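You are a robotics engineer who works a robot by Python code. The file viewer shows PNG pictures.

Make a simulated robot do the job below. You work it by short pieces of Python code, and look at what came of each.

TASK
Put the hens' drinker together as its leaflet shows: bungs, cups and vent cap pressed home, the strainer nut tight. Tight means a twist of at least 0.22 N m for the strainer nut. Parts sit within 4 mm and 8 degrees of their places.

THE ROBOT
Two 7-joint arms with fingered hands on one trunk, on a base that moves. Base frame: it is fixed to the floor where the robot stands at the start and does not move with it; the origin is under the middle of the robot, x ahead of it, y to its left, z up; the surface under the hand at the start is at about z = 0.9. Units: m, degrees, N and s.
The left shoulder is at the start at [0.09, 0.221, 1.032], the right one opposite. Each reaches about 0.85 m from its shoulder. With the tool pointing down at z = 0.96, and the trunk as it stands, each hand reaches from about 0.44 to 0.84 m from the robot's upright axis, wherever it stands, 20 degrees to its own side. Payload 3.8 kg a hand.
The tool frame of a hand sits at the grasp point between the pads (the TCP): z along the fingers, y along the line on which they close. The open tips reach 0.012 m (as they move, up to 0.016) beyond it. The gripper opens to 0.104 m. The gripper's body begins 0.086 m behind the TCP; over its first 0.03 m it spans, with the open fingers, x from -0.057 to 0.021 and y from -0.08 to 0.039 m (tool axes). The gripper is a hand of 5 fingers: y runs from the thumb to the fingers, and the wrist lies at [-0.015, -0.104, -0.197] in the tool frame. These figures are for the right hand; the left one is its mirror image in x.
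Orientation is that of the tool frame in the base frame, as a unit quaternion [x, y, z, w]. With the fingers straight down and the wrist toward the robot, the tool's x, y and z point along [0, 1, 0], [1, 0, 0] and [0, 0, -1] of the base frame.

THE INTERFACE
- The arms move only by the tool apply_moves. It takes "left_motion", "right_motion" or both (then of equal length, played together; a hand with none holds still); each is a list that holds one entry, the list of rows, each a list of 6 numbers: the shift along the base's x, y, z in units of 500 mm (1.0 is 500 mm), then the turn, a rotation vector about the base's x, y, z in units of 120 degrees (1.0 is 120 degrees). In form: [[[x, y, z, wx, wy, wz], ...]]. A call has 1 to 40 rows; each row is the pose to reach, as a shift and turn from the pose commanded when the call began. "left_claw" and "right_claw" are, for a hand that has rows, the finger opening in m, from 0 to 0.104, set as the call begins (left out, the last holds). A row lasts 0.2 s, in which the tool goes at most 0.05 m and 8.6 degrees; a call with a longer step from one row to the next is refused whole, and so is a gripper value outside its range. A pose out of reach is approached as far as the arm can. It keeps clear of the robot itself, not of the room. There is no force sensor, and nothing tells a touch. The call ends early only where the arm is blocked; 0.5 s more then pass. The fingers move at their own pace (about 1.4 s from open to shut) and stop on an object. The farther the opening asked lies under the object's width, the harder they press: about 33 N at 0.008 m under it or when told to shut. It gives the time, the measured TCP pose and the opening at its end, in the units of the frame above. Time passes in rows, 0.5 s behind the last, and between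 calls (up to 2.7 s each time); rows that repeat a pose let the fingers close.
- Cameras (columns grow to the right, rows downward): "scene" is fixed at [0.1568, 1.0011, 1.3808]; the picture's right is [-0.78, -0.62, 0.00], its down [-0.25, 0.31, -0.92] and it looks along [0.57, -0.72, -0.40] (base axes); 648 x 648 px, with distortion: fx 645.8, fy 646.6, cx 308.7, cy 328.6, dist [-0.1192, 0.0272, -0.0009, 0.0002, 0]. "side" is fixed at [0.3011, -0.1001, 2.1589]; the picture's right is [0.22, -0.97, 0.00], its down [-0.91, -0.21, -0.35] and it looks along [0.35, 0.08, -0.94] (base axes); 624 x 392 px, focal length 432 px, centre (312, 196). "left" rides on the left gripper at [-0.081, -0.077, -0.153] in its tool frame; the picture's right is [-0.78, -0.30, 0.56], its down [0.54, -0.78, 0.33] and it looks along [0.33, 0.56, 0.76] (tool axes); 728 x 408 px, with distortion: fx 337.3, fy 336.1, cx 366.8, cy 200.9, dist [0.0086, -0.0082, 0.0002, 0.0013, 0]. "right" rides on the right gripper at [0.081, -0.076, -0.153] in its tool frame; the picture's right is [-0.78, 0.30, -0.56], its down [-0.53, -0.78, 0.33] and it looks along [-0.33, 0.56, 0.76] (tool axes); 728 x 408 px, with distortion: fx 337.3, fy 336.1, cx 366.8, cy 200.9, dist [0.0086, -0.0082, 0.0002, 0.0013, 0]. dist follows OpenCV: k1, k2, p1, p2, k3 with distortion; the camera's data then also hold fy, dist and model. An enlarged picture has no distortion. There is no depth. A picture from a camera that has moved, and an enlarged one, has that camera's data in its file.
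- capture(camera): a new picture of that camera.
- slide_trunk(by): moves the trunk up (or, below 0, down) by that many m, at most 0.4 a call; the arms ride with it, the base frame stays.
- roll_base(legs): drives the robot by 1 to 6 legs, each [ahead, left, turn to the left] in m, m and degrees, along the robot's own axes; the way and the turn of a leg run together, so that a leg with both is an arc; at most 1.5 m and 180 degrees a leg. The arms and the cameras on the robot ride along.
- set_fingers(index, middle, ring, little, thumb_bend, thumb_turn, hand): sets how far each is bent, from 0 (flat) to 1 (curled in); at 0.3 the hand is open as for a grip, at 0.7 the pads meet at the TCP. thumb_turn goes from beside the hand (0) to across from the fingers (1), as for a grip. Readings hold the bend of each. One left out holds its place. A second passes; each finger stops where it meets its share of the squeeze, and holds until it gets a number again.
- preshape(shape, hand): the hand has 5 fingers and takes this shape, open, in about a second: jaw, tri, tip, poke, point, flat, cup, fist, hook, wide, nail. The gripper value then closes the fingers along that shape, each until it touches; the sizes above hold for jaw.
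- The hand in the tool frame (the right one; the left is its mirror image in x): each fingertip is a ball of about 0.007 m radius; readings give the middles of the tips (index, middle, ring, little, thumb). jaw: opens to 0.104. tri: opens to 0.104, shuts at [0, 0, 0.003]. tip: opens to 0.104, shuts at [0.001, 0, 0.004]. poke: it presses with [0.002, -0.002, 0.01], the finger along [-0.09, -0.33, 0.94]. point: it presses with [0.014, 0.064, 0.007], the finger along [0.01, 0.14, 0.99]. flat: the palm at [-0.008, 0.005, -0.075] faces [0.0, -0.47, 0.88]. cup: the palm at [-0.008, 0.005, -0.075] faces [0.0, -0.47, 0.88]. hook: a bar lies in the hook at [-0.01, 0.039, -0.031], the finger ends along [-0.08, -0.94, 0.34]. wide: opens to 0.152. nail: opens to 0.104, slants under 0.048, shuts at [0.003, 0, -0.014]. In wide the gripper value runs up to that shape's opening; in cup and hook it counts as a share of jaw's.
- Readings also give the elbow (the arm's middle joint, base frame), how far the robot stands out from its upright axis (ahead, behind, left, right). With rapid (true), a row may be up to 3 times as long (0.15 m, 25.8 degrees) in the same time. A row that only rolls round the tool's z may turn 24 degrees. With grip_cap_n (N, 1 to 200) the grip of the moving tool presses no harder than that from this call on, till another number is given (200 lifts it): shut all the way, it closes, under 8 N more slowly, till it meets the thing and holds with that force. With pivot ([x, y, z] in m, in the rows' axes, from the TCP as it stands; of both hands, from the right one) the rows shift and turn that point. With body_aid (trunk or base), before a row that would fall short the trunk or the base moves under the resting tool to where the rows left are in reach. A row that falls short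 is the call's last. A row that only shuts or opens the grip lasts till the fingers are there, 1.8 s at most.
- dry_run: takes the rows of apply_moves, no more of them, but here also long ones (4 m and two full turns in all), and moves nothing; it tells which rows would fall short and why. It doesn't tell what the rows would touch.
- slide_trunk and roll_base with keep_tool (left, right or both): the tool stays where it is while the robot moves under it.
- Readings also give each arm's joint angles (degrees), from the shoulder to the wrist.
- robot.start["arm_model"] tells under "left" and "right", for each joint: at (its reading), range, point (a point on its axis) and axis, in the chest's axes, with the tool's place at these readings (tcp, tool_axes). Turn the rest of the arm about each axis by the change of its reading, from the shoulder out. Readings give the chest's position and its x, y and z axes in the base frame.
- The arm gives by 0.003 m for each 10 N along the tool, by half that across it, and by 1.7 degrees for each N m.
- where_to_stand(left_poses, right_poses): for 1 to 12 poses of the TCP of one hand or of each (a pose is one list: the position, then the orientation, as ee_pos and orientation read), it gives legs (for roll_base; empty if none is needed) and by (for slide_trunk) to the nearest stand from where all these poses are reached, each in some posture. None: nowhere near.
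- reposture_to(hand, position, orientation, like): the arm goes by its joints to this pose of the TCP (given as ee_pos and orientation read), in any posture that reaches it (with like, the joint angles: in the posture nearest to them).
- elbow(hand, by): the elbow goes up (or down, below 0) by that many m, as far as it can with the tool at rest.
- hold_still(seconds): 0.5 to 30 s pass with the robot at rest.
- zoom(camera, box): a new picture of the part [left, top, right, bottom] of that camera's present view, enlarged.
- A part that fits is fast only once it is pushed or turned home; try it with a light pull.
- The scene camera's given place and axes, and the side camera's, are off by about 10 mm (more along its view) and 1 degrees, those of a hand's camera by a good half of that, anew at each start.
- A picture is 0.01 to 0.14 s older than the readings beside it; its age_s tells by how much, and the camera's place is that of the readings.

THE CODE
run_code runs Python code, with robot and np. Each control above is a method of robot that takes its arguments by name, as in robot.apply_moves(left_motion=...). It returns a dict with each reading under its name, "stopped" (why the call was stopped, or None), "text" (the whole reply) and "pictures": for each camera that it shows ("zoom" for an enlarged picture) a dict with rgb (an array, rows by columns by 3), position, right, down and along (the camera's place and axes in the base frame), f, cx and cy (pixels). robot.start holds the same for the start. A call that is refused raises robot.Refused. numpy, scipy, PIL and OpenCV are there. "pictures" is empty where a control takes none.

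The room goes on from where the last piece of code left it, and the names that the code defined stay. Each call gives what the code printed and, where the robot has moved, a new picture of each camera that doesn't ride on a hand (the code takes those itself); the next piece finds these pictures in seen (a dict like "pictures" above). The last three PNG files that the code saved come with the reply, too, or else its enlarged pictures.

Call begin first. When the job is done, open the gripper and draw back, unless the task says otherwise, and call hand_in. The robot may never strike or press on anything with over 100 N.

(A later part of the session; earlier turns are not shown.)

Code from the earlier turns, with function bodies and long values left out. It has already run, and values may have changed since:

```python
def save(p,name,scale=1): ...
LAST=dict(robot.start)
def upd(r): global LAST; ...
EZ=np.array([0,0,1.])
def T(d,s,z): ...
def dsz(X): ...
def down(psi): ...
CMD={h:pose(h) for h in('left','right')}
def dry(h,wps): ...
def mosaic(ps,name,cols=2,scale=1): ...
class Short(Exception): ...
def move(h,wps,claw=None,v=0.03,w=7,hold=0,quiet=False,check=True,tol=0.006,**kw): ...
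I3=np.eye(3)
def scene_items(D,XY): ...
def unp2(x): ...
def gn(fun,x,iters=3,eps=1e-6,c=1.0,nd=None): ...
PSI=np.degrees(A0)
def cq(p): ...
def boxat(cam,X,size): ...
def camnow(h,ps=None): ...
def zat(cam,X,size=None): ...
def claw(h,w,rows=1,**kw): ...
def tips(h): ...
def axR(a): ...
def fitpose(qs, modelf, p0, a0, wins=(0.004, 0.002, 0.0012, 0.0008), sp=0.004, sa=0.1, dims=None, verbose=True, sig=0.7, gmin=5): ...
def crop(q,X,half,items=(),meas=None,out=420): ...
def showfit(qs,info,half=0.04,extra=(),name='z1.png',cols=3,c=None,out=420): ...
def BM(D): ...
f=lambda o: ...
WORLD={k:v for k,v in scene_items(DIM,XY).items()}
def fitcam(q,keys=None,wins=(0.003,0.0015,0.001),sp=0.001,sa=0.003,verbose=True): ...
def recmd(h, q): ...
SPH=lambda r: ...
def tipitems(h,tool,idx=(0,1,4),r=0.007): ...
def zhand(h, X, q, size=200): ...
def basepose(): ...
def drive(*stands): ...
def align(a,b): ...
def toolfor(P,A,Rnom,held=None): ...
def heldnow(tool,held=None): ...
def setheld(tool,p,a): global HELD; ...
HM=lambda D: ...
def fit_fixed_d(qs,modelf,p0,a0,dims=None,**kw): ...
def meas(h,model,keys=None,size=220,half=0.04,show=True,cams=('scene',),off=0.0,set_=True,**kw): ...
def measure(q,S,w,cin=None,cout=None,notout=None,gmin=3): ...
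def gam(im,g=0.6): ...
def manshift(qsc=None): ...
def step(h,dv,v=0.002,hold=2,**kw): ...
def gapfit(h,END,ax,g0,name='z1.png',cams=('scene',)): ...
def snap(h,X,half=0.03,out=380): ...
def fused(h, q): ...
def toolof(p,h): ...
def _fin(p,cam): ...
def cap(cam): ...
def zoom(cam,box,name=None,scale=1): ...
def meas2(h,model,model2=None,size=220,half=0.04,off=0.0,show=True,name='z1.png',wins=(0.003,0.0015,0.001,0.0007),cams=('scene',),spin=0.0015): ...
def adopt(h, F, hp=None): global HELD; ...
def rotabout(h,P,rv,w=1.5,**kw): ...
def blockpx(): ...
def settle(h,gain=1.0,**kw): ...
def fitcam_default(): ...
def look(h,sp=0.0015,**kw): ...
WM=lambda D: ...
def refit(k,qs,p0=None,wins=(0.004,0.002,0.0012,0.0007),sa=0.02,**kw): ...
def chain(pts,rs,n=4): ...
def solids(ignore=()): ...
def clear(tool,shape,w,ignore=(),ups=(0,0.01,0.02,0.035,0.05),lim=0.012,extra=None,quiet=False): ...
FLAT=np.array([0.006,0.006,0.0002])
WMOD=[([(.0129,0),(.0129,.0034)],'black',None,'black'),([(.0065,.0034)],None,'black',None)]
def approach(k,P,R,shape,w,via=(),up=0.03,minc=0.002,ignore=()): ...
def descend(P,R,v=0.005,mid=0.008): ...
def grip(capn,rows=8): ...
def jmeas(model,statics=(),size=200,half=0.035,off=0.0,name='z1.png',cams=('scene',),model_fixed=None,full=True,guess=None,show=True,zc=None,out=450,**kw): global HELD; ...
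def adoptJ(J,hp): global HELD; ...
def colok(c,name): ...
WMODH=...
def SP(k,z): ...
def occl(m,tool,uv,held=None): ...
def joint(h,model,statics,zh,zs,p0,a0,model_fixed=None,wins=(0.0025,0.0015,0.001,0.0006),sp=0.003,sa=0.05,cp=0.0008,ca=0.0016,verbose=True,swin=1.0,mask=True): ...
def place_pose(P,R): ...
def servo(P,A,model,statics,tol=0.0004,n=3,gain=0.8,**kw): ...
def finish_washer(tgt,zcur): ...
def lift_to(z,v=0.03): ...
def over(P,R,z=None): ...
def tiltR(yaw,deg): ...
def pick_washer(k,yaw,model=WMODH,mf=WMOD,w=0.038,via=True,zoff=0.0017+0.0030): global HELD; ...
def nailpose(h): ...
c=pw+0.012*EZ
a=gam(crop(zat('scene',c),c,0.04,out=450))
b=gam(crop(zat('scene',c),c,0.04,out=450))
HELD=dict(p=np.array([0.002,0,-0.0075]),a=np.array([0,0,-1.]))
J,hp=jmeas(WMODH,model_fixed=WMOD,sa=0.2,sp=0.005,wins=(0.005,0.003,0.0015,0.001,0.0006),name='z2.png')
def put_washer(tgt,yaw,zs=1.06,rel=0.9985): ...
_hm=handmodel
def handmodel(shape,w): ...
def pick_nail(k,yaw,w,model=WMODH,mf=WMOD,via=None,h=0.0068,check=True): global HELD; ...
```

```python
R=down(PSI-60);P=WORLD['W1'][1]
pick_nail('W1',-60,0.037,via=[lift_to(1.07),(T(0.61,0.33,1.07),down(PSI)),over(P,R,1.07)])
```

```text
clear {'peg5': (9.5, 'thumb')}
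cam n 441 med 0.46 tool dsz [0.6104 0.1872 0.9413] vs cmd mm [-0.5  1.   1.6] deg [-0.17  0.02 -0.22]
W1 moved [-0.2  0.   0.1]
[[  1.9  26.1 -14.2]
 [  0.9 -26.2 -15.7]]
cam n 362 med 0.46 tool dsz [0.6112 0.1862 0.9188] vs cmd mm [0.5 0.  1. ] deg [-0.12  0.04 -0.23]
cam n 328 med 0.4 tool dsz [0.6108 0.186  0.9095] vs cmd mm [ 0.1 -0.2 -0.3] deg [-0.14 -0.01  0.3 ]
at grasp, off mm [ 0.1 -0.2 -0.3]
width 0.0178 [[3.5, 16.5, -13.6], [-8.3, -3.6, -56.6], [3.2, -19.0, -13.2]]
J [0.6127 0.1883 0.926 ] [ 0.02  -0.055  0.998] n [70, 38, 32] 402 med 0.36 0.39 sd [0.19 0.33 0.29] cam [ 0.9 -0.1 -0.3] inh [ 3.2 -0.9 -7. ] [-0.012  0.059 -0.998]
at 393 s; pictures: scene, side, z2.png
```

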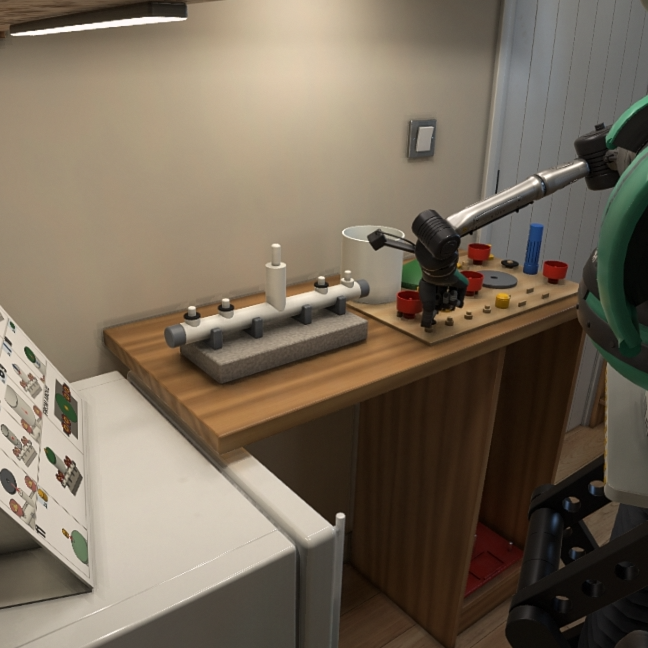

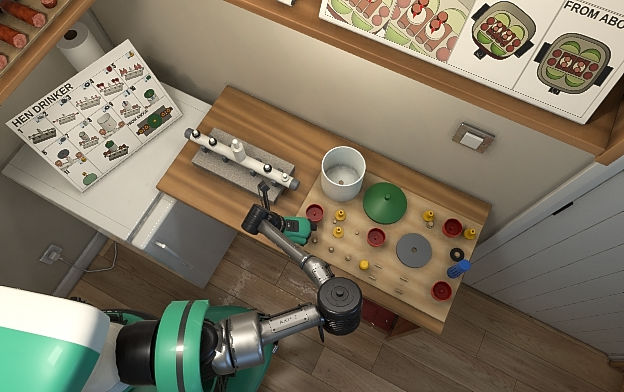

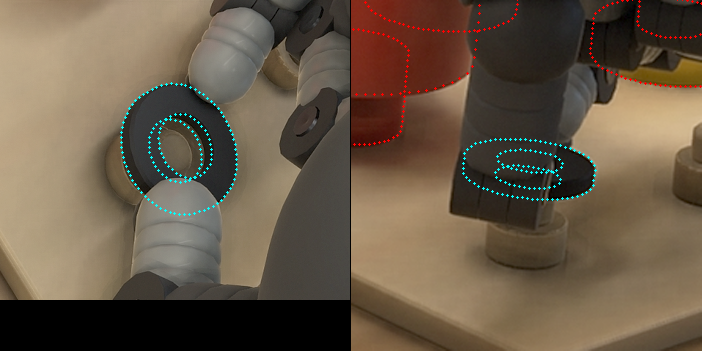

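```python
print(clear(toolfor(SP('S4',0.9985),EZ,down(PSI+5)),'nail',0.038,['S4']))
put_washer('S4',5,zs=1.055)
```

```text
{}
J [0.7261 0.2894 1.0152] [-0.026  0.029  0.999] n [126, 56, 53] 282 med 0.71 0.64 sd [0.18 0.22 0.18] cam [ 0.1  0.7 -0.9] inh [ 2.5 -1.  -6.2] [ 0.025  0.029 -0.999]
   offset mm [-0.1  -1.28  1.42] tilt 2.2
J [0.7269 0.2903 1.0136] [-0.046  0.057  0.997] n [137, 55, 69] 282 med 0.67 0.66 sd [0.17 0.21 0.16] cam [-0.3  0.4 -0.7] inh [ 2.4 -0.8 -6.1] [ 0.056  0.012 -0.998]
   offset mm [ 0.74 -0.41 -0.2 ] tilt 4.2
J [0.7262 0.2908 1.0144] [-0.052  0.069  0.996] n [138, 55, 68] 274 med 0.7 0.62 sd [0.17 0.21 0.15] cam [1.1 0.6 0.3] inh [ 2.3 -0.8 -6.1] [ 0.069  0.005 -0.998]
   offset mm [0.03 0.12 0.62] tilt 5.0
J [0.7256 0.2912 1.0059] [-0.038  0.087  0.995] n [138, 56, 67] 239 med 0.57 0.64 sd [0.17 0.21 0.15] cam [-0.1 -0.4  0.2] inh [ 2.  -0.8 -6.1] [ 0.086  0.022 -0.996]
threaded? [-0.5574  0.4634 -5.1345]
fit dsz [0.726  0.2905 0.9952] axis [-0.0121  0.0113  0.9999] n [57] med 0.4 sd mm [0.3  0.42 0.2 ] deg [0.6 0.6] {}
S4 washer off [-0.2 -0.2  0.7]
at 412 s; pictures: scene, side, z3.png, z1.png
```

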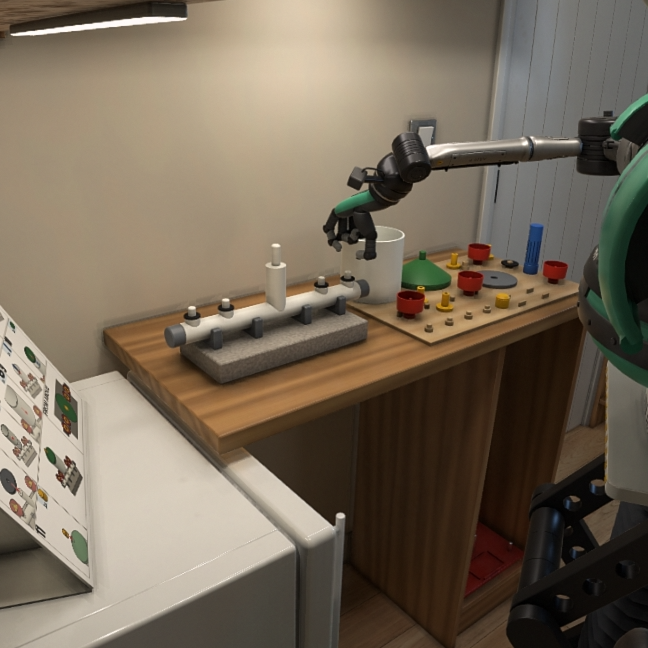

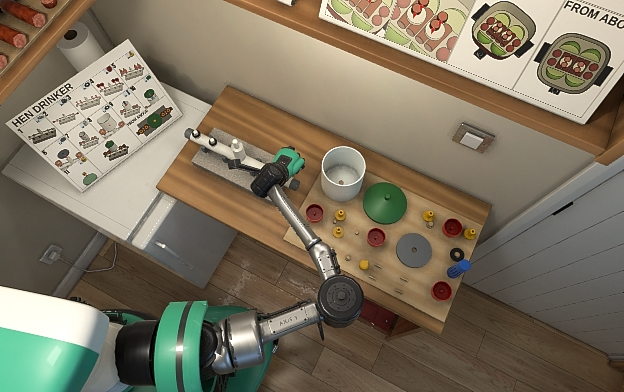

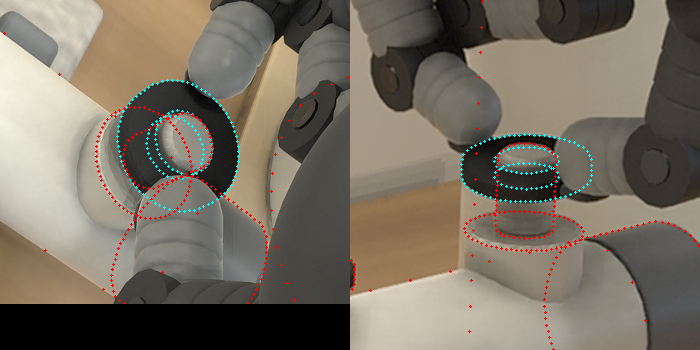

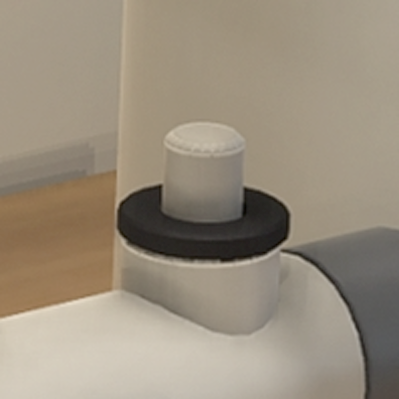

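```python
move('right',lift_to(1.11));upd(robot.preshape(shape='tri',hand='right'))
for k in('C1','C2','C3','C4'):
    for yaw in(-30,-15,0,15): print(k,yaw,clear((WORLD[k][1]+0.0355*EZ,down(PSI+yaw)),'tri',0.066,[k]),end=' | ')
    print()
k='C1';R=down(PSI);P=WORLD[k][1]+0.0355*EZ
q=approach(k,P,R,'tri',0.066,via=[over(P,R,1.11)],up=0.035)
CMf=lambda D:[([(D['R'],D['z0']),(D['R'],D['z1'])],'red',None,'red'),([(D['r'],0),(D['r'],D['z0'])],'red',None,'red'),([(D['ri'],D['z1'])],'red','red',None),([(D['pr'],D['pz']-0.006),(D['pr'],D['pz']-0.001),(D['pr']-0.001,D['pz'])],'red','red',None)]
qs=[zhand('right',P,q,220),zat('scene',P-0.01*EZ)]
F=fitpose(qs,CMf,WORLD[k][1],EZ,dims=dict(R=.026,z0=.017,z1=.044,r=.012,ri=.024,pr=.003,pz=.037),sp=FLAT,sa=0.003,wins=(0.002,0.0012,0.0007,0.0005))
mosaic([gam(i,0.7) for i in showfit(qs,F[2],0.04,name=None,c=F[0]+0.025*EZ,out=550)],'z1.png')
```

```text
right dsz [0.7269 0.2877 1.1086] err mm [-0.7 -0.6 -1.4] deg [ 0.03 -0.2  -0.06] w 0.0401 q [89.6, 79.0, -81.6, 112.7, -122.9, 75.2, -118.7]
C1 -30 {} | C1 -15 {} | C1 0 {} | C1 15 {} | 
C2 -30 {} | C2 -15 {} | C2 0 {} | C2 15 {} | 
C3 -30 {} | C3 -15 {} | C3 0 {} | C3 15 {} | 
C4 -30 {'N': (7.6, 'index')} | C4 -15 {'N': (8.0, 'index')} | C4 0 {'N': (6.9, 'middle')} | C4 15 {'N': (11.0, 'middle')} | 
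clear {}
cam n 282 med 0.63 tool dsz [0.6819 0.1679 0.9799] vs cmd mm [-0.6 -0.   0.3] deg [-0.24 -0.33 -0.08]
fit dsz [0.6814 0.1687 0.9091] axis [-0.0004  0.0001  1.    ] n [193, 121] med 0.29 sd mm [0.09 0.09 0.2 ] deg [0.1 0.1] {'R': 26.9, 'z0': 20.3, 'z1': 43.7, 'r': 12.1, 'ri': 25.1, 'pr': 3.0, 'pz': 37.4}
at 419 s; pictures: scene, side, z1.png
```

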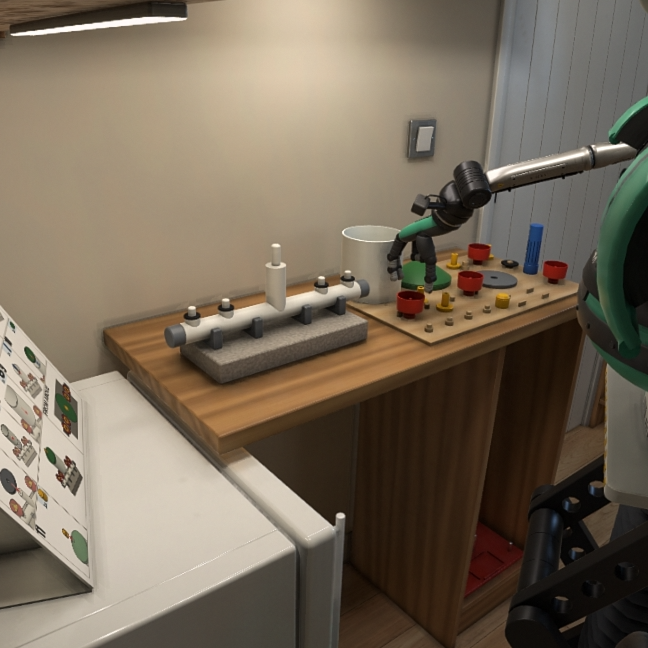

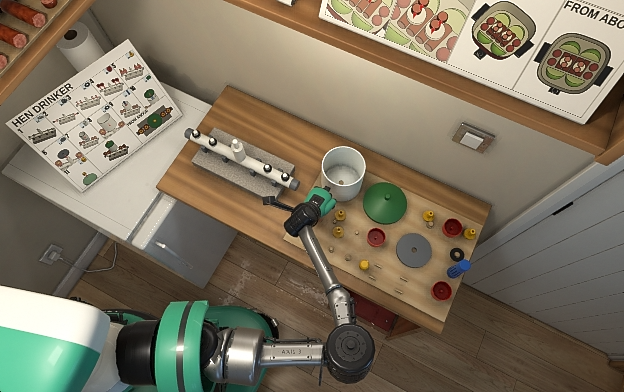

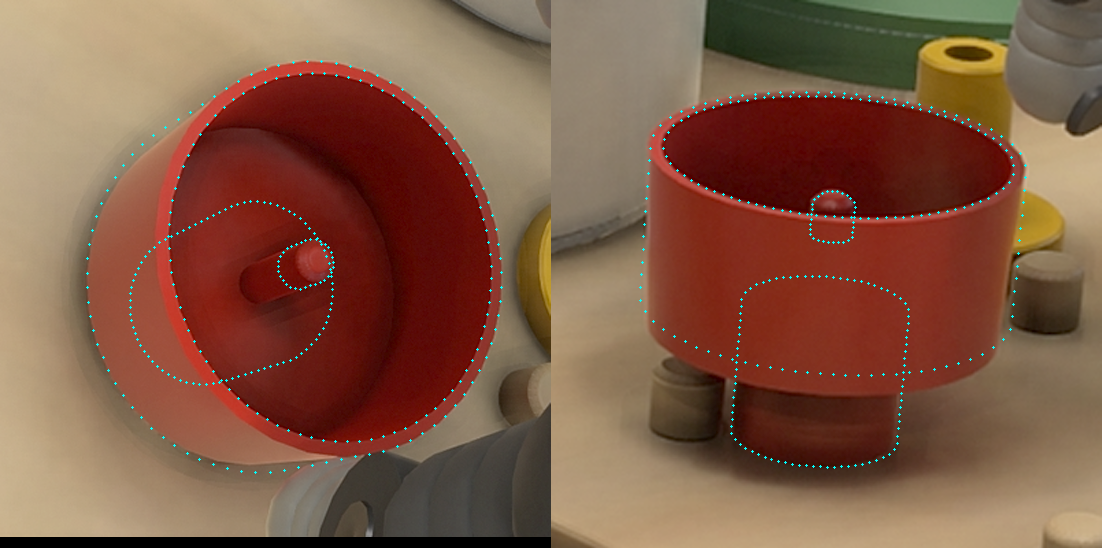

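```python
_colok3=colok
def colok(c,name):
    if name=='red':
        r,g,b=c[...,0],c[...,1],c[...,2]
        return ((r>1.65*g)&(r>1.65*b)&(g<1.45*b+8)&(r>25))|((r>1.38*g)&(g<1.22*b+3)&(r>40))
    return _colok3(c,name)
CMf=lambda D:[([(D['R0'],D['z0']),(D['R'],D['z1'])],'red',None,'red'),([(D['r'],0),(D['r'],D['z0'])],'red',None,'red'),([(D['ri'],D['z1'])],'red','red',None),([(D['pr'],D['pb']),(D['pr'],D['pz']-0.001),(D['pr']-0.001,D['pz'])],'red','red',None)]
F=fitpose(qs,CMf,F[0],EZ,dims=dict(R=.0269,R0=.025,z0=.0165,z1=.0437,r=.012,ri=.025,pr=.003,pz=.0374,pb=.020),sp=FLAT,sa=0.003,wins=(0.0012,0.0007,0.0005))
mosaic([gam(i,0.7) for i in showfit(qs,F[2],0.04,name=None,c=F[0]+0.025*EZ,out=400)],'z1.png')
CD=F[2]['dims'];CMOD=CMf(CD)
WORLD['C1']=(CMOD[:3],F[0],I3)
for k_ in('C2','C3','C4'): WORLD[k_]=(CMOD[:3],)+WORLD[k_][1:]
```

```text
fit dsz [0.6814 0.1687 0.9091] axis [ 0.0002 -0.0003  1.    ] n [236, 141] med 0.25 sd mm [0.08 0.09 0.2 ] deg [0.1 0.1] {'R': 26.9, 'R0': 25.3, 'z0': 16.5, 'z1': 43.7, 'r': 12.1, 'ri': 25.1, 'pr': 3.0, 'pz': 37.5, 'pb': 19.2}
at 419 s; pictures: z1.png
```

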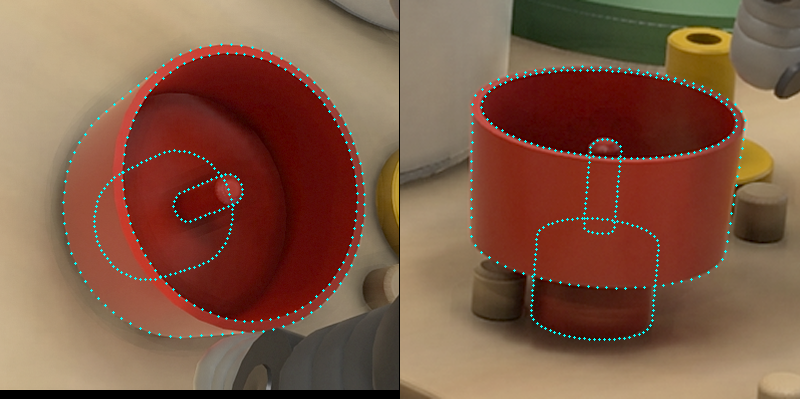

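```python
CHAND=[CMOD[0],CMOD[2],CMOD[3]];CFIX=CMOD[:3]
def grasp_cup(k,R):
    global HELD
    P=WORLD[k][1]+0.034*EZ
    q=descend(P,R,mid=0.006)
    grip(20,rows=7)
    HELD=dict(p=np.array([0,0.0,0.034]),a=np.array([0,0,-1.]));WORLD.pop(k)
    step('right',0.015*EZ,v=0.004,quiet=True);step('right',0.03*EZ,v=0.008,hold=4,quiet=True)
    J,hp=jmeas(CHAND,model_fixed=CFIX,sa=0.08,off=0.025,half=0.042,size=250,name='z2.png',out=400,wins=(0.004,0.002,0.001,0.0006));adoptJ(J,hp)
    if not 0.038<LAST['right_gripper_width']<0.056 or J[1][2]<0.99: raise Short('bad grip')
grasp_cup('C1',R)
```

```text
cam n 308 med 0.37 tool dsz [0.6819 0.1678 0.949 ] vs cmd mm [ 0.5 -0.9 -0.1] deg [ 0.11  0.18 -0.04]
cam n 288 med 0.4 tool dsz [0.6805 0.169  0.9434] vs cmd mm [-0.9  0.3  0.3] deg [ 0.06  0.17 -0.08]
at grasp, off mm [-0.9  0.3  0.3]
width 0.0415 [[9.1, 26.6, 4.9], [-9.5, 27.9, 3.7], [-0.2, -34.5, 3.0]]
J [0.6788 0.1688 0.9543] [ 0.01  -0.001  1.   ] n [171, 127, 138] 256 med 0.26 0.49 sd [0.16 0.22 0.11] cam [ 2.2 -1.   0.9] inh [-0.9 -2.6 33.7] [-0.001  0.005 -1.   ]
at 428 s; pictures: scene, side, z2.png
```

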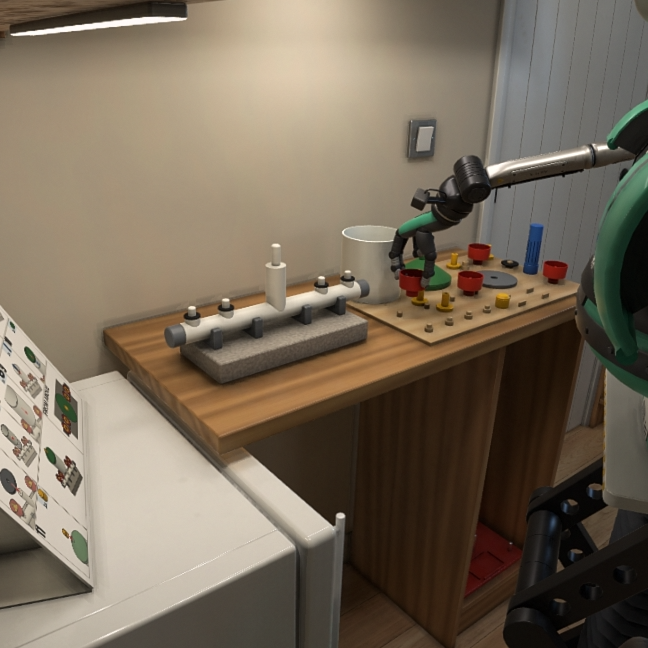

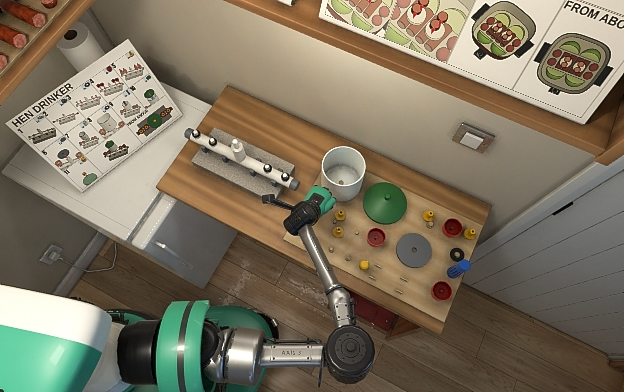

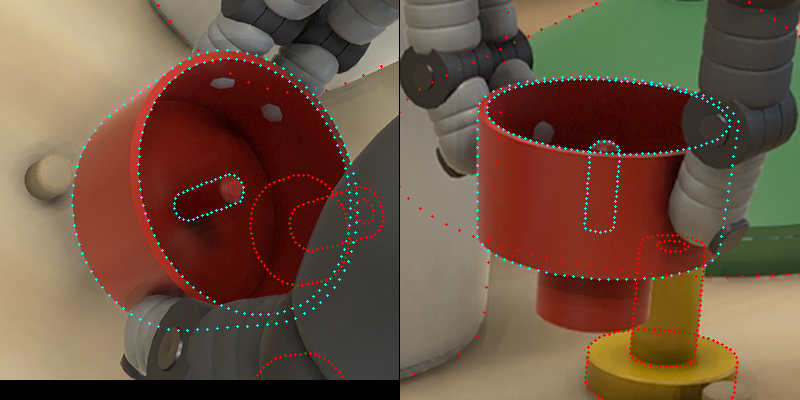

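```python
CK=dict(model_fixed=CFIX,off=0.012,zc=0.02,half=0.045,size=270)
def manstat(): return [k for k in WORLD if k!='PE']
def cup_over(tgt,yaw,via=None):
    Rn=down(PSI+yaw);tp=toolfor(SP(tgt,1.0155),EZ,Rn);print(clear(toolfor(SP(tgt,0.998),EZ,Rn),'tri',0.066,[tgt,'w'+tgt]))
    move('right',[lift_to(1.16),over(*tp,1.16),(tp[0]+0.025*EZ,tp[1])],v=0.025,hold=1,quiet=True)
    move('right',(tp[0]+0.001*EZ,tp[1]),v=0.005,hold=5,quiet=True)
    J,e=servo(SP(tgt,1.014),EZ,CHAND,manstat(),sa=0.02,name='z2.png',tol=0.0005,n=4,gain=0.6,wins=(0.0035,0.002,0.001,0.0006),**CK)
    return J,e
def cup_on(tgt,J,e):
    o=J[0]-SP(tgt,1.014);o[2]=0
    if e>0.0012: raise Short('not centred')
    step('right',-0.6*o-(J[0][2]-1.006)*EZ,v=0.001,hold=3,tol=0.006,quiet=True)
    J,hp=jmeas(CHAND,manstat(),sa=0.05,name='z3.png',wins=(0.005,0.003,0.0015,0.001,0.0006),**CK);o=dsz(J[0]-SP(tgt,1.011))*1000;print('on?',o,'lag',dsz(J[2]['tool'][0]-CMD['right'][0])*1000)
    return J,hp
tgt='S1';J,e=cup_over(tgt,15);J,hp=cup_on(tgt,J,e)
```

```text
{}
J [0.7286 0.6026 1.0154] [-0.016 -0.     1.   ] n [172, 122, 155] 240 med 0.3 0.75 sd [0.19 0.17 0.1 ] cam [ 1.9  1.  -0.3] inh [-1.8 -2.8 33.9] [ 0.005 -0.002 -1.   ]
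   offset mm [ 2.44 -0.31  1.4 ] tilt 0.9
J [0.7263 0.6025 1.0141] [-0.017  0.     1.   ] n [172, 122, 151] 225 med 0.3 0.78 sd [0.18 0.17 0.1 ] cam [ 1.   0.7 -0.7] inh [-1.8 -2.8 33.9] [ 0.004 -0.002 -1.   ]
   offset mm [ 0.14 -0.41  0.14] tilt 0.9
J [0.7263 0.6029 1.0066] [-0.017 -0.001  1.   ] n [171, 119, 151] 197 med 0.27 0.88 sd [0.19 0.17 0.1 ] cam [ 0.1  1.4 -0.9] inh [-1.7 -2.9 33.8] [ 0.004 -0.001 -1.   ]
on? [ 0.1432 -0.0132 -4.3761] lag [0.1544 0.0708 0.5237]
at 440 s; pictures: scene, side, z2.png, z3.png
```

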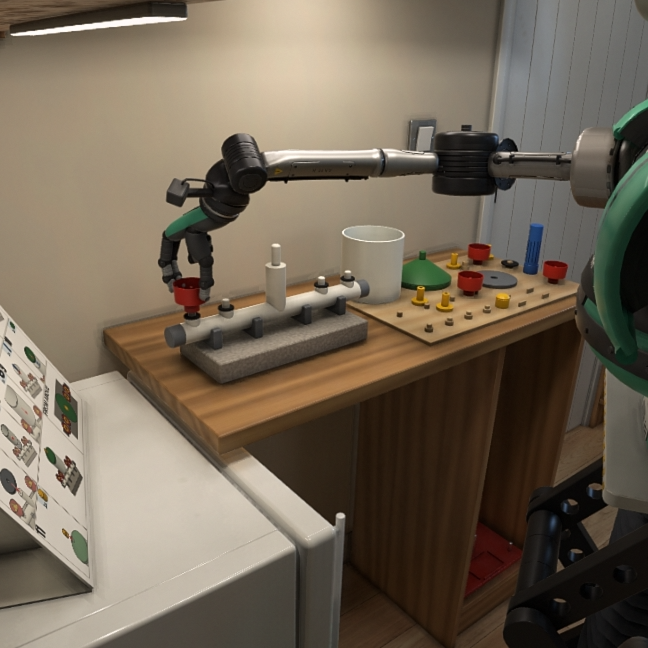

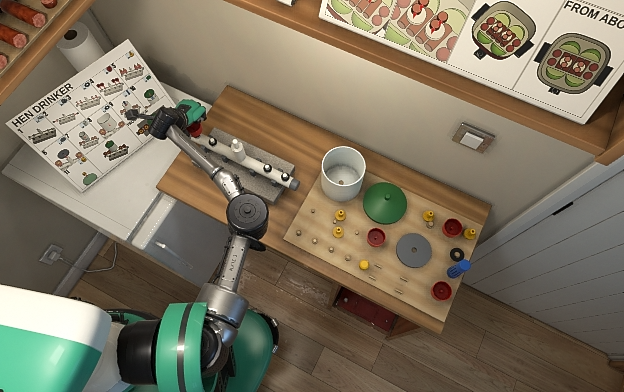

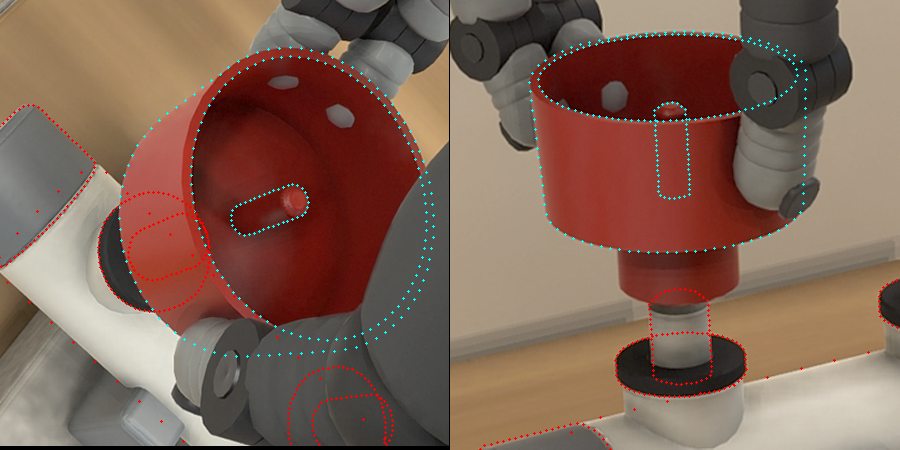

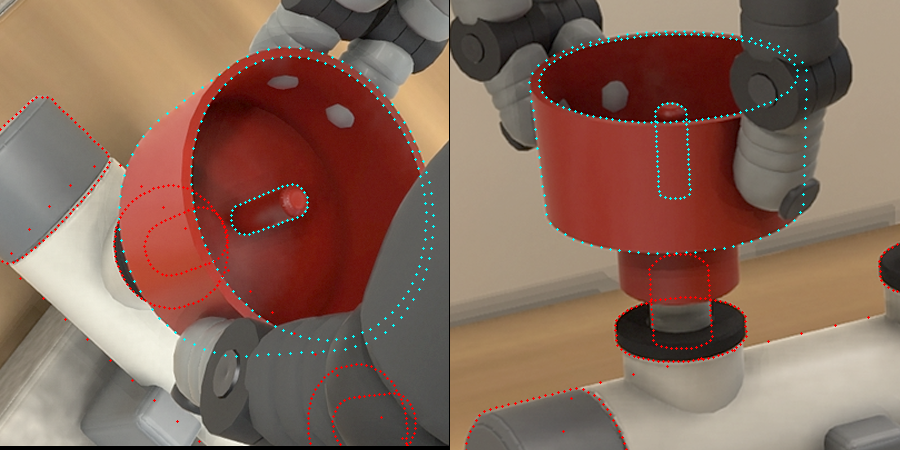

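```python
def press(P,model,J,steps,ztol=0.0008,maxlag=0.013,**kw):
    global HELD
    for ds in steps:
        step('right',-ds*EZ,v=0.0015,hold=3,tol=0.02,quiet=True)
        J,hp=jmeas(model,manstat(),sa=0.05,name='z3.png',wins=(0.004,0.002,0.001,0.0006),verbose=False,**kw);HELD=hp
        o=dsz(J[0]-P)*1000;lag=dsz(J[2]['tool'][0]-CMD['right'][0])*1000
        print('gap',o.round(1),'axis',dsz(J[1]).round(3),'lag',lag.round(1),'inh',(hp['p']*1000).round(1),LAST['right_gripper_width'])
        if o[2]<ztol*1000 or lag[2]>maxlag*1000 or J[1][2]<0.99: break
    return J,o,lag
J,o,lag=press(SP(tgt,0.998),CHAND,J,[0.004,0.003,0.003,0.003,0.003,0.003],**CK)
```

```text
gap [0.2 0.5 4.4] axis [-0.016 -0.001  1.   ] lag [0.2 0.5 0.4] inh [-1.7 -2.8 33.8] 0.0409
gap [ 0.4 -0.2  1.7] axis [-0.014 -0.007  1.   ] lag [ 0.5 -0.3  0.6] inh [-1.5 -2.9 33.9] 0.0409
gap [0.2 0.1 1.4] axis [-0.008 -0.001  1.   ] lag [0.2 0.  3. ] inh [-1.7 -2.8 33.6] 0.0407
gap [0.2 0.1 1.4] axis [-0.003 -0.     1.   ] lag [0.3 0.2 5.7] inh [-1.9 -3.  33.2] 0.041
gap [0.2 0.1 1.4] axis [-0.003 -0.     1.   ] lag [0.2 0.2 8.4] inh [-1.8 -3.  32.9] 0.041
gap [0.2 0.1 1.4] axis [-0.003  0.001  1.   ] lag [ 0.4  0.4 10.9] inh [-2.  -3.2 32.4] 0.0414
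at 447 s; pictures: scene, side, z3.png
```

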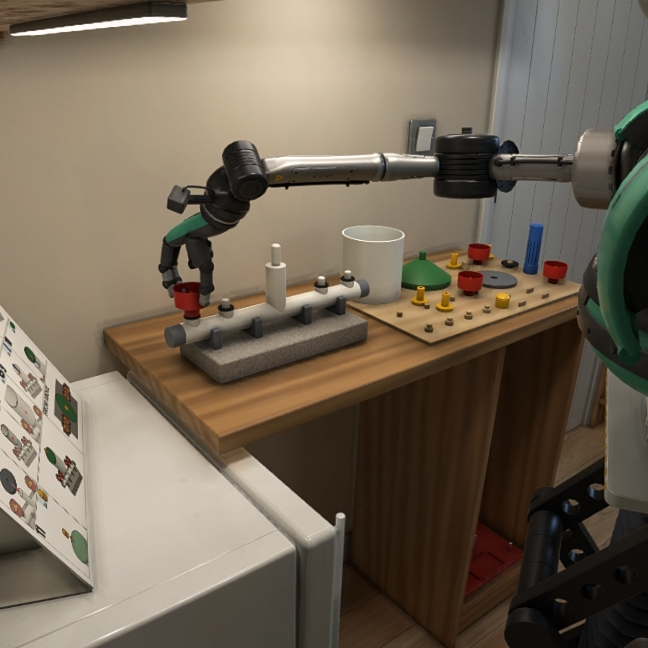

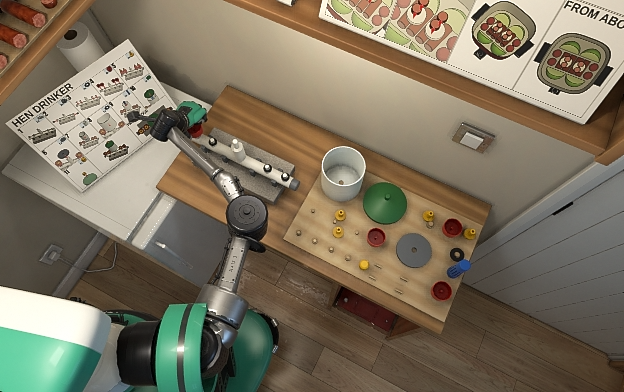

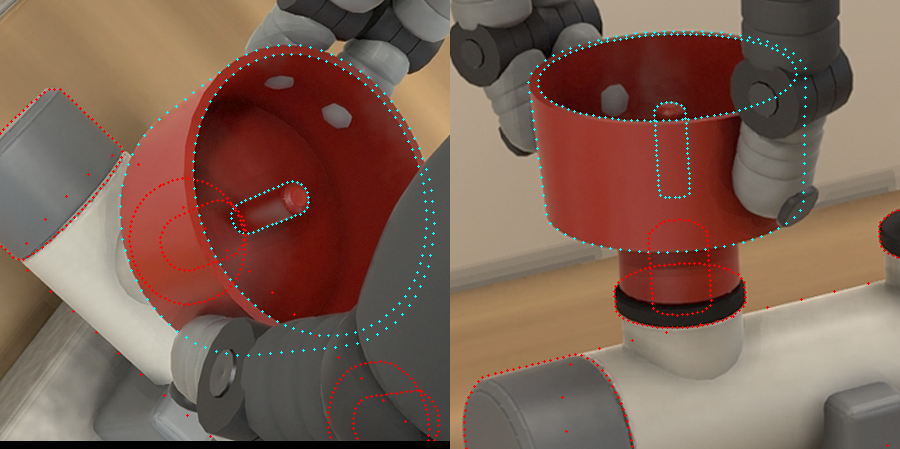

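```python
a=gam(crop(zat('scene',SP(tgt,1.0)),SP(tgt,1.0),0.02,out=500),0.5)
step('right',0.012*EZ,v=0.003,hold=2,tol=0.02,quiet=True)
for i in range(2):
    step('right',0.002*EZ,v=0.002,hold=3,tol=0.02,quiet=True)
    J,hp=jmeas(CHAND,manstat(),sa=0.05,show=False,verbose=False,wins=(0.004,0.002,0.001,0.0006),**CK)
    print('gap',(dsz(J[0]-SP(tgt,0.998))*1000).round(1),'lag',(dsz(J[2]['tool'][0]-CMD['right'][0])*1000).round(1),'inh',(hp['p']*1000).round(1))
b=gam(crop(zat('scene',SP(tgt,1.0)),SP(tgt,1.0),0.02,out=500),0.5)
mosaic([a,b],'z1.png')
```

```text
gap [0.1 0.1 1.5] lag [ 0.3  0.3 -1.4] inh [-1.7 -3.  34.1]
gap [0.1 0.1 1.5] lag [ 0.3  0.5 -3.1] inh [-1.9 -3.  34.4]
at 450 s; pictures: scene, side, z1.png
```

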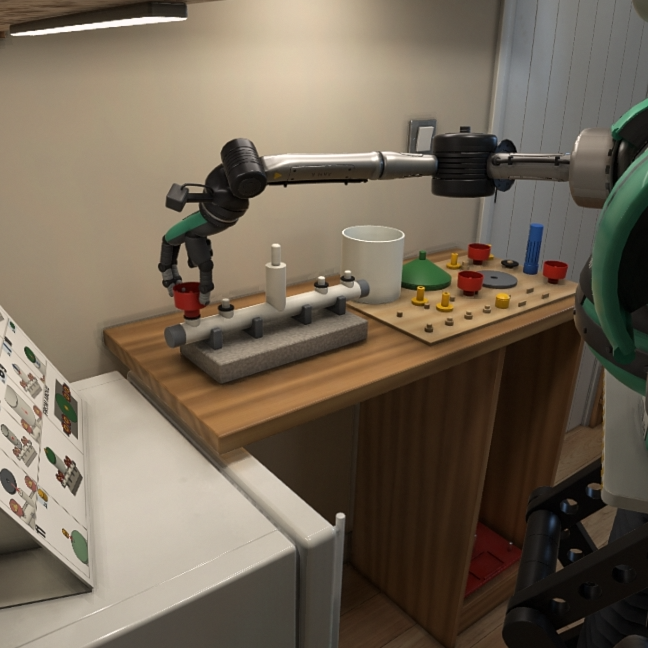

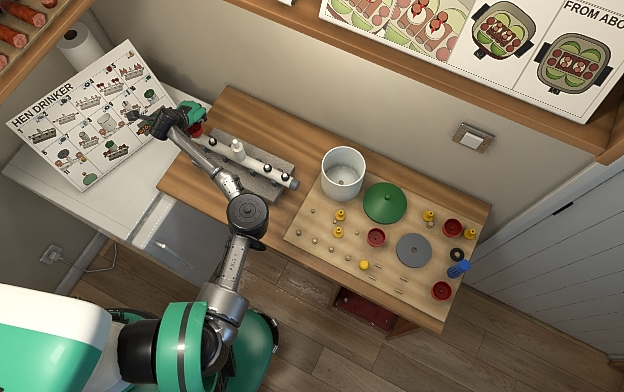

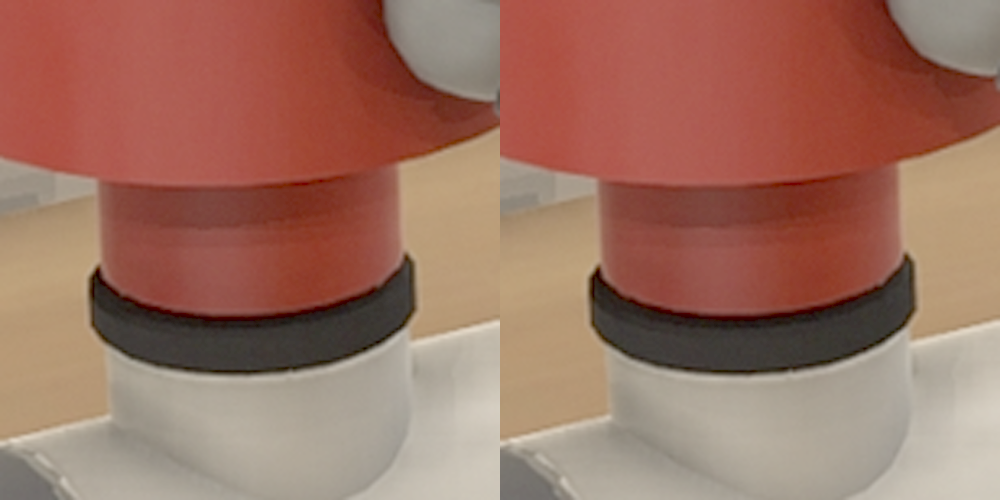

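```python
def release_cup(tgt,J,back):
    step('right',-back*EZ,v=0.002,hold=1,tol=0.02,quiet=True)
    claw('right',0.066,rows=4);step('right',0.05*EZ,v=0.008,quiet=True)
    WORLD['c'+tgt]=(CFIX,SP(tgt,J[0][2]),I3);WORLD.pop(tgt+'x',None)
SPOS={k:WORLD[k][1].copy() for k in('S1','S2','S3','S4')}
def SP(k,z): return np.r_[SPOS[k][:2],z]
release_cup(tgt,J,0.003);WORLD.pop(tgt)
def pick_cup(k,yaw,via=None):
    R=down(PSI+yaw);P=WORLD[k][1]+0.034*EZ
    q=approach(k,P,R,'tri',0.066,via=via if via is not None else [lift_to(1.15),over(P,R,1.15)],up=0.035)
    F=refit(k,[zhand('right',P,q,220),zat('scene',P-0.01*EZ)],sp=np.array([0.002,0.002,0.0002]),sa=0.003,wins=(0.002,0.001,0.0006),verbose=False)
    grasp_cup(k,R)
pick_cup('C2',0)
tgt='S2';J,e=cup_over(tgt,10);J,hp=cup_on(tgt,J,e)
```

```text
clear {}
cam n 450 med 0.36 tool dsz [ 0.6969 -0.0262  0.9786] vs cmd mm [-1.8 -1.1  0.5] deg [0.15 0.14 0.44]
C2 moved [-0.1 -0.1  0.1]
cam n 409 med 0.35 tool dsz [ 0.698  -0.0255  0.9492] vs cmd mm [-0.5 -0.3  0. ] deg [-0.15 -0.2  -0.12]
cam n 398 med 0.37 tool dsz [ 0.6983 -0.0245  0.9423] vs cmd mm [-0.2  0.7 -0.8] deg [ 0.15  0.22 -0.06]
at grasp, off mm [-0.2  0.7 -0.8]
width 0.0429 [[8.8, 29.7, 4.1], [-9.2, 29.9, 3.5], [-0.6, -30.8, 3.3]]
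J [ 0.6979 -0.0247  0.955 ] [ 0.002 -0.008  1.   ] n [178, 124, 130] 333 med 0.29 0.39 sd [0.18 0.24 0.1 ] cam [ 1.   1.8 -0.2] inh [-0.2 -0.3 32.8] [-0.007 -0.003 -1.   ]
{}
J [0.7283 0.5426 1.0169] [ 0. -0.  1.] n [169, 118, 145] 459 med 0.31 0.36 sd [0.15 0.15 0.09] cam [0.1 0.5 0.2] inh [-0.  -0.4 32.7] [-0.007 -0.001 -1.   ]
   offset mm [ 2.1  -0.22  2.85] tilt 0.0
J [0.7279 0.5434 1.0135] [0.001 0.001 1.   ] n [172, 121, 142] 448 med 0.33 0.32 sd [0.15 0.15 0.09] cam [ 1.5  1.  -0.7] inh [-0.1 -0.3 32.8] [-0.007 -0.002 -1.   ]
   offset mm [ 1.69  0.53 -0.53] tilt 0.1
J [0.7266 0.5429 1.0142] [0.001 0.002 1.   ] n [170, 121, 147] 448 med 0.3 0.35 sd [0.15 0.15 0.09] cam [ 1.1  1.  -1. ] inh [-0.4 -0.3 32.7] [-0.006  0.    -1.   ]
   offset mm [0.45 0.08 0.21] tilt 0.1
J [0.7265 0.5431 1.0063] [0.    0.011 1.   ] n [168, 118, 141] 410 med 0.27 0.4 sd [0.15 0.15 0.09] cam [ 1.1  1.1 -0.5] inh [-0.5 -0.3 32.8] [ 0.002  0.001 -1.   ]
on? [ 0.3347  0.2672 -4.6712] lag [0.1682 0.3629 0.3782]
at 487 s; pictures: scene, side, z2.png, z3.png
```

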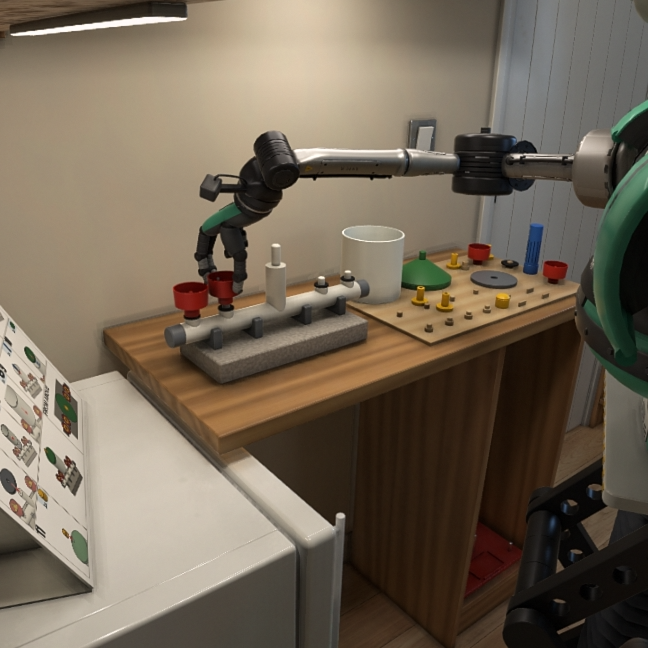

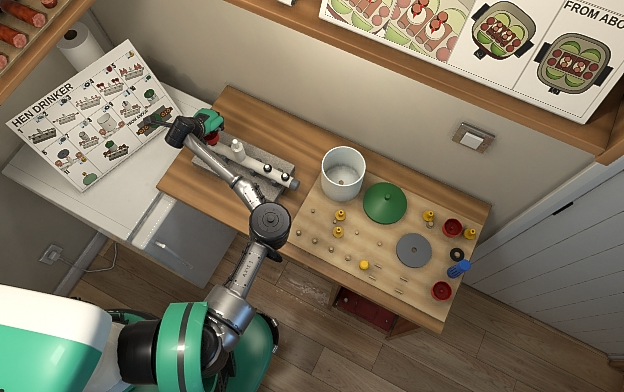

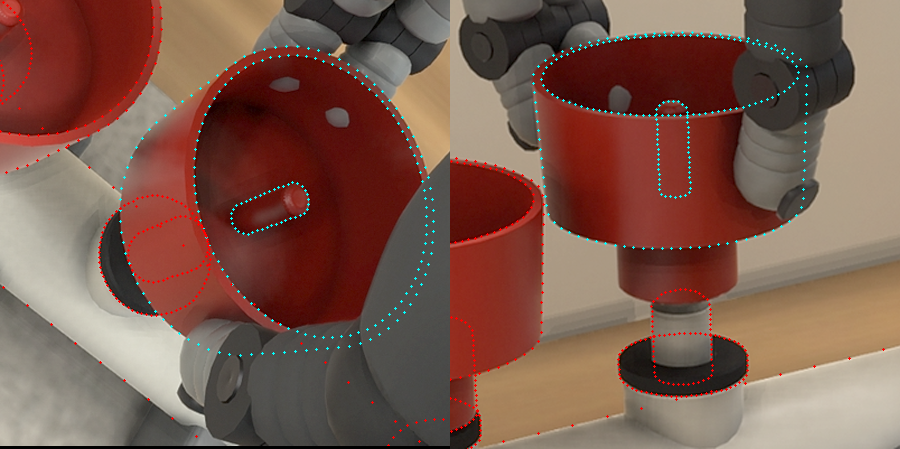

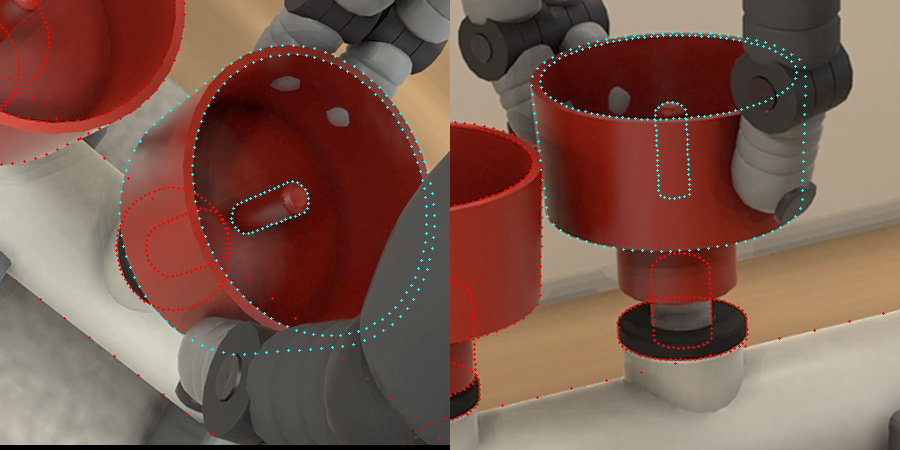

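```python
def probe(P,model,ds,**kw):
    global HELD
    step('right',ds*EZ,v=0.0015,hold=3,tol=0.025,quiet=True)
    J,hp=jmeas(model,manstat(),sa=0.05,name='z3.png',wins=(0.004,0.002,0.001,0.0006),verbose=False,**kw);HELD=hp
    o=dsz(J[0]-P)*1000;lag=dsz(J[2]['tool'][0]-CMD['right'][0])*1000
    print('step',ds*1000,'gap',o.round(2),'axis',dsz(J[1]).round(3),'lag',lag.round(1),'inh',(hp['p']*1000).round(1));return J,o,lag
Pz=SP(tgt,0.998)
for ds in(-0.0068,0.003,-0.005,-0.003,-0.003,-0.003,-0.003,0.017): J,o,lag=probe(Pz,CHAND,ds,**CK)
```

```text
step -6.8 gap [0.39 0.12 1.84] axis [-0.001  0.012  1.   ] lag [0.1 0.3 0.8] inh [-0.6 -0.2 32.9]
step 3.0 gap [-0.57 -0.13  4.48] axis [-0.002  0.003  1.   ] lag [-0.9 -0.3  0.4] inh [-0.3 -0.1 32.9]
step -5.0 gap [-0.07 -0.06  1.45] axis [-0.001  0.001  1.   ] lag [-0.4 -0.3  2. ] inh [-0.3 -0.2 32.5]
step -3.0 gap [-0.08 -0.06  1.45] axis [-0.     0.002  1.   ] lag [-0.4 -0.2  4.8] inh [-0.4 -0.3 32.3]
step -3.0 gap [-0.04 -0.07  1.44] axis [-0.     0.002  1.   ] lag [-0.3 -0.2  7.6] inh [-0.4 -0.4 32.1]
step -3.0 gap [-0.05 -0.08  1.44] axis [-0.001  0.002  1.   ] lag [-0.4 -0.2 10.2] inh [-0.5 -0.3 31.7]
step -3.0 gap [-0.05 -0.05  1.44] axis [-0.001  0.002  1.   ] lag [-0.5  0.2 12.6] inh [-1.  -0.3 31.1]
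step 17.0 gap [-0.03 -0.07  1.43] axis [0.001 0.001 1.   ] lag [-0.3 -0.2 -2.4] inh [-0.3 -0.1 33.1]
at 499 s; pictures: scene, side, z3.png
```

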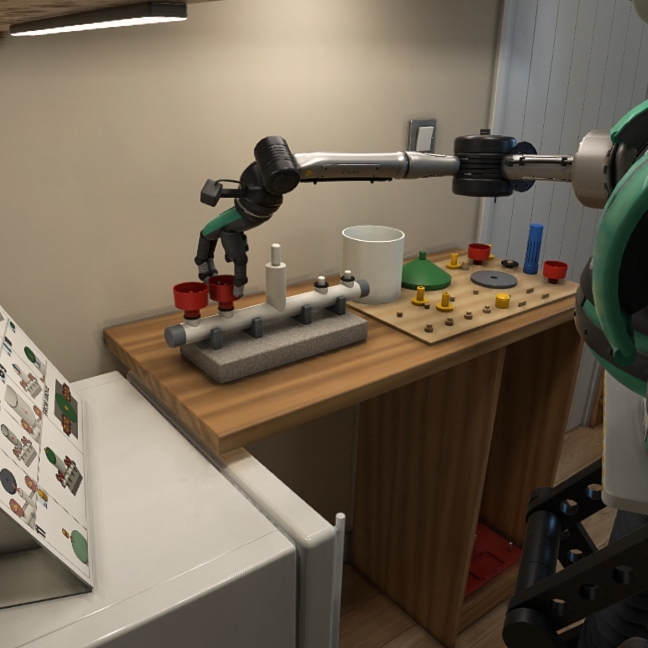

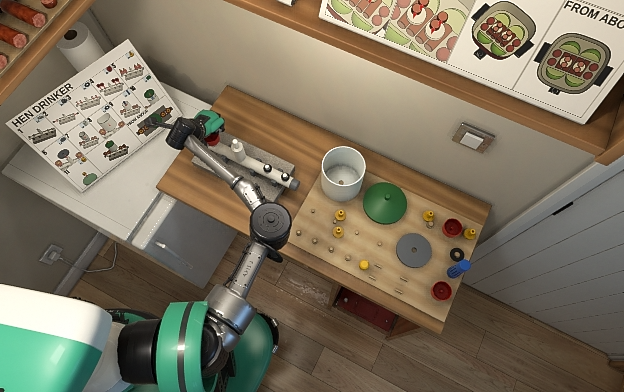

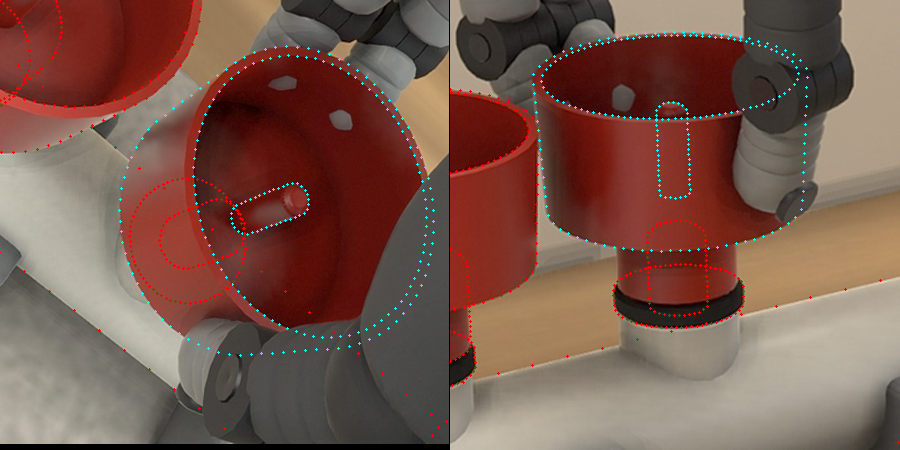

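```python
release_cup(tgt,J,0.0025);WORLD.pop(tgt)
for k_ in('S1','S2'): WORLD['c'+k_]=(CFIX,SP(k_,0.99944),I3)
move('right',[lift_to(1.16),(T(0.62,0.40,1.16),down(PSI+10))],quiet=True)
r=drive((0.12,0.14,22),(0.18,0.12,20))
pick_cup('C3',0)
```

```text
base d,s [0.1804 0.1199] rel 19.6 right [0.6951 0.0562 1.1625] left [0.2089 0.5112 0.6206]
clear {}
cam n 270 med 0.31 tool dsz [ 0.83   -0.2146  0.9769] vs cmd mm [ 0.8 -2.2 -1.1] deg [ 0.01  0.21 -0.  ]
C3 moved [-0.2 -0.1  0.2]
cam n 241 med 0.35 tool dsz [ 0.8276 -0.2131  0.9489] vs cmd mm [-1.3 -0.5 -0.4] deg [-0.06  0.21 -0.08]
cam n 241 med 0.37 tool dsz [ 0.8284 -0.2122  0.9432] vs cmd mm [-0.5  0.3 -0.1] deg [ 0.07 -0.42 -0.06]
at grasp, off mm [-0.5  0.3 -0.1]
width 0.0421 [[9.5, 28.1, 5.0], [-8.3, 26.4, 4.4], [-0.3, -34.3, 2.4]]
J [ 0.8269 -0.2116  0.954 ] [ 0.007 -0.015  1.   ] n [184, 128, 137] 238 med 0.31 0.51 sd [0.16 0.2  0.1 ] cam [-0.6 -0.3 -1.6] inh [ 0.3 -2.9 33.5] [-0.013  0.014 -1.   ]
at 524 s; pictures: scene, side, z2.png
```

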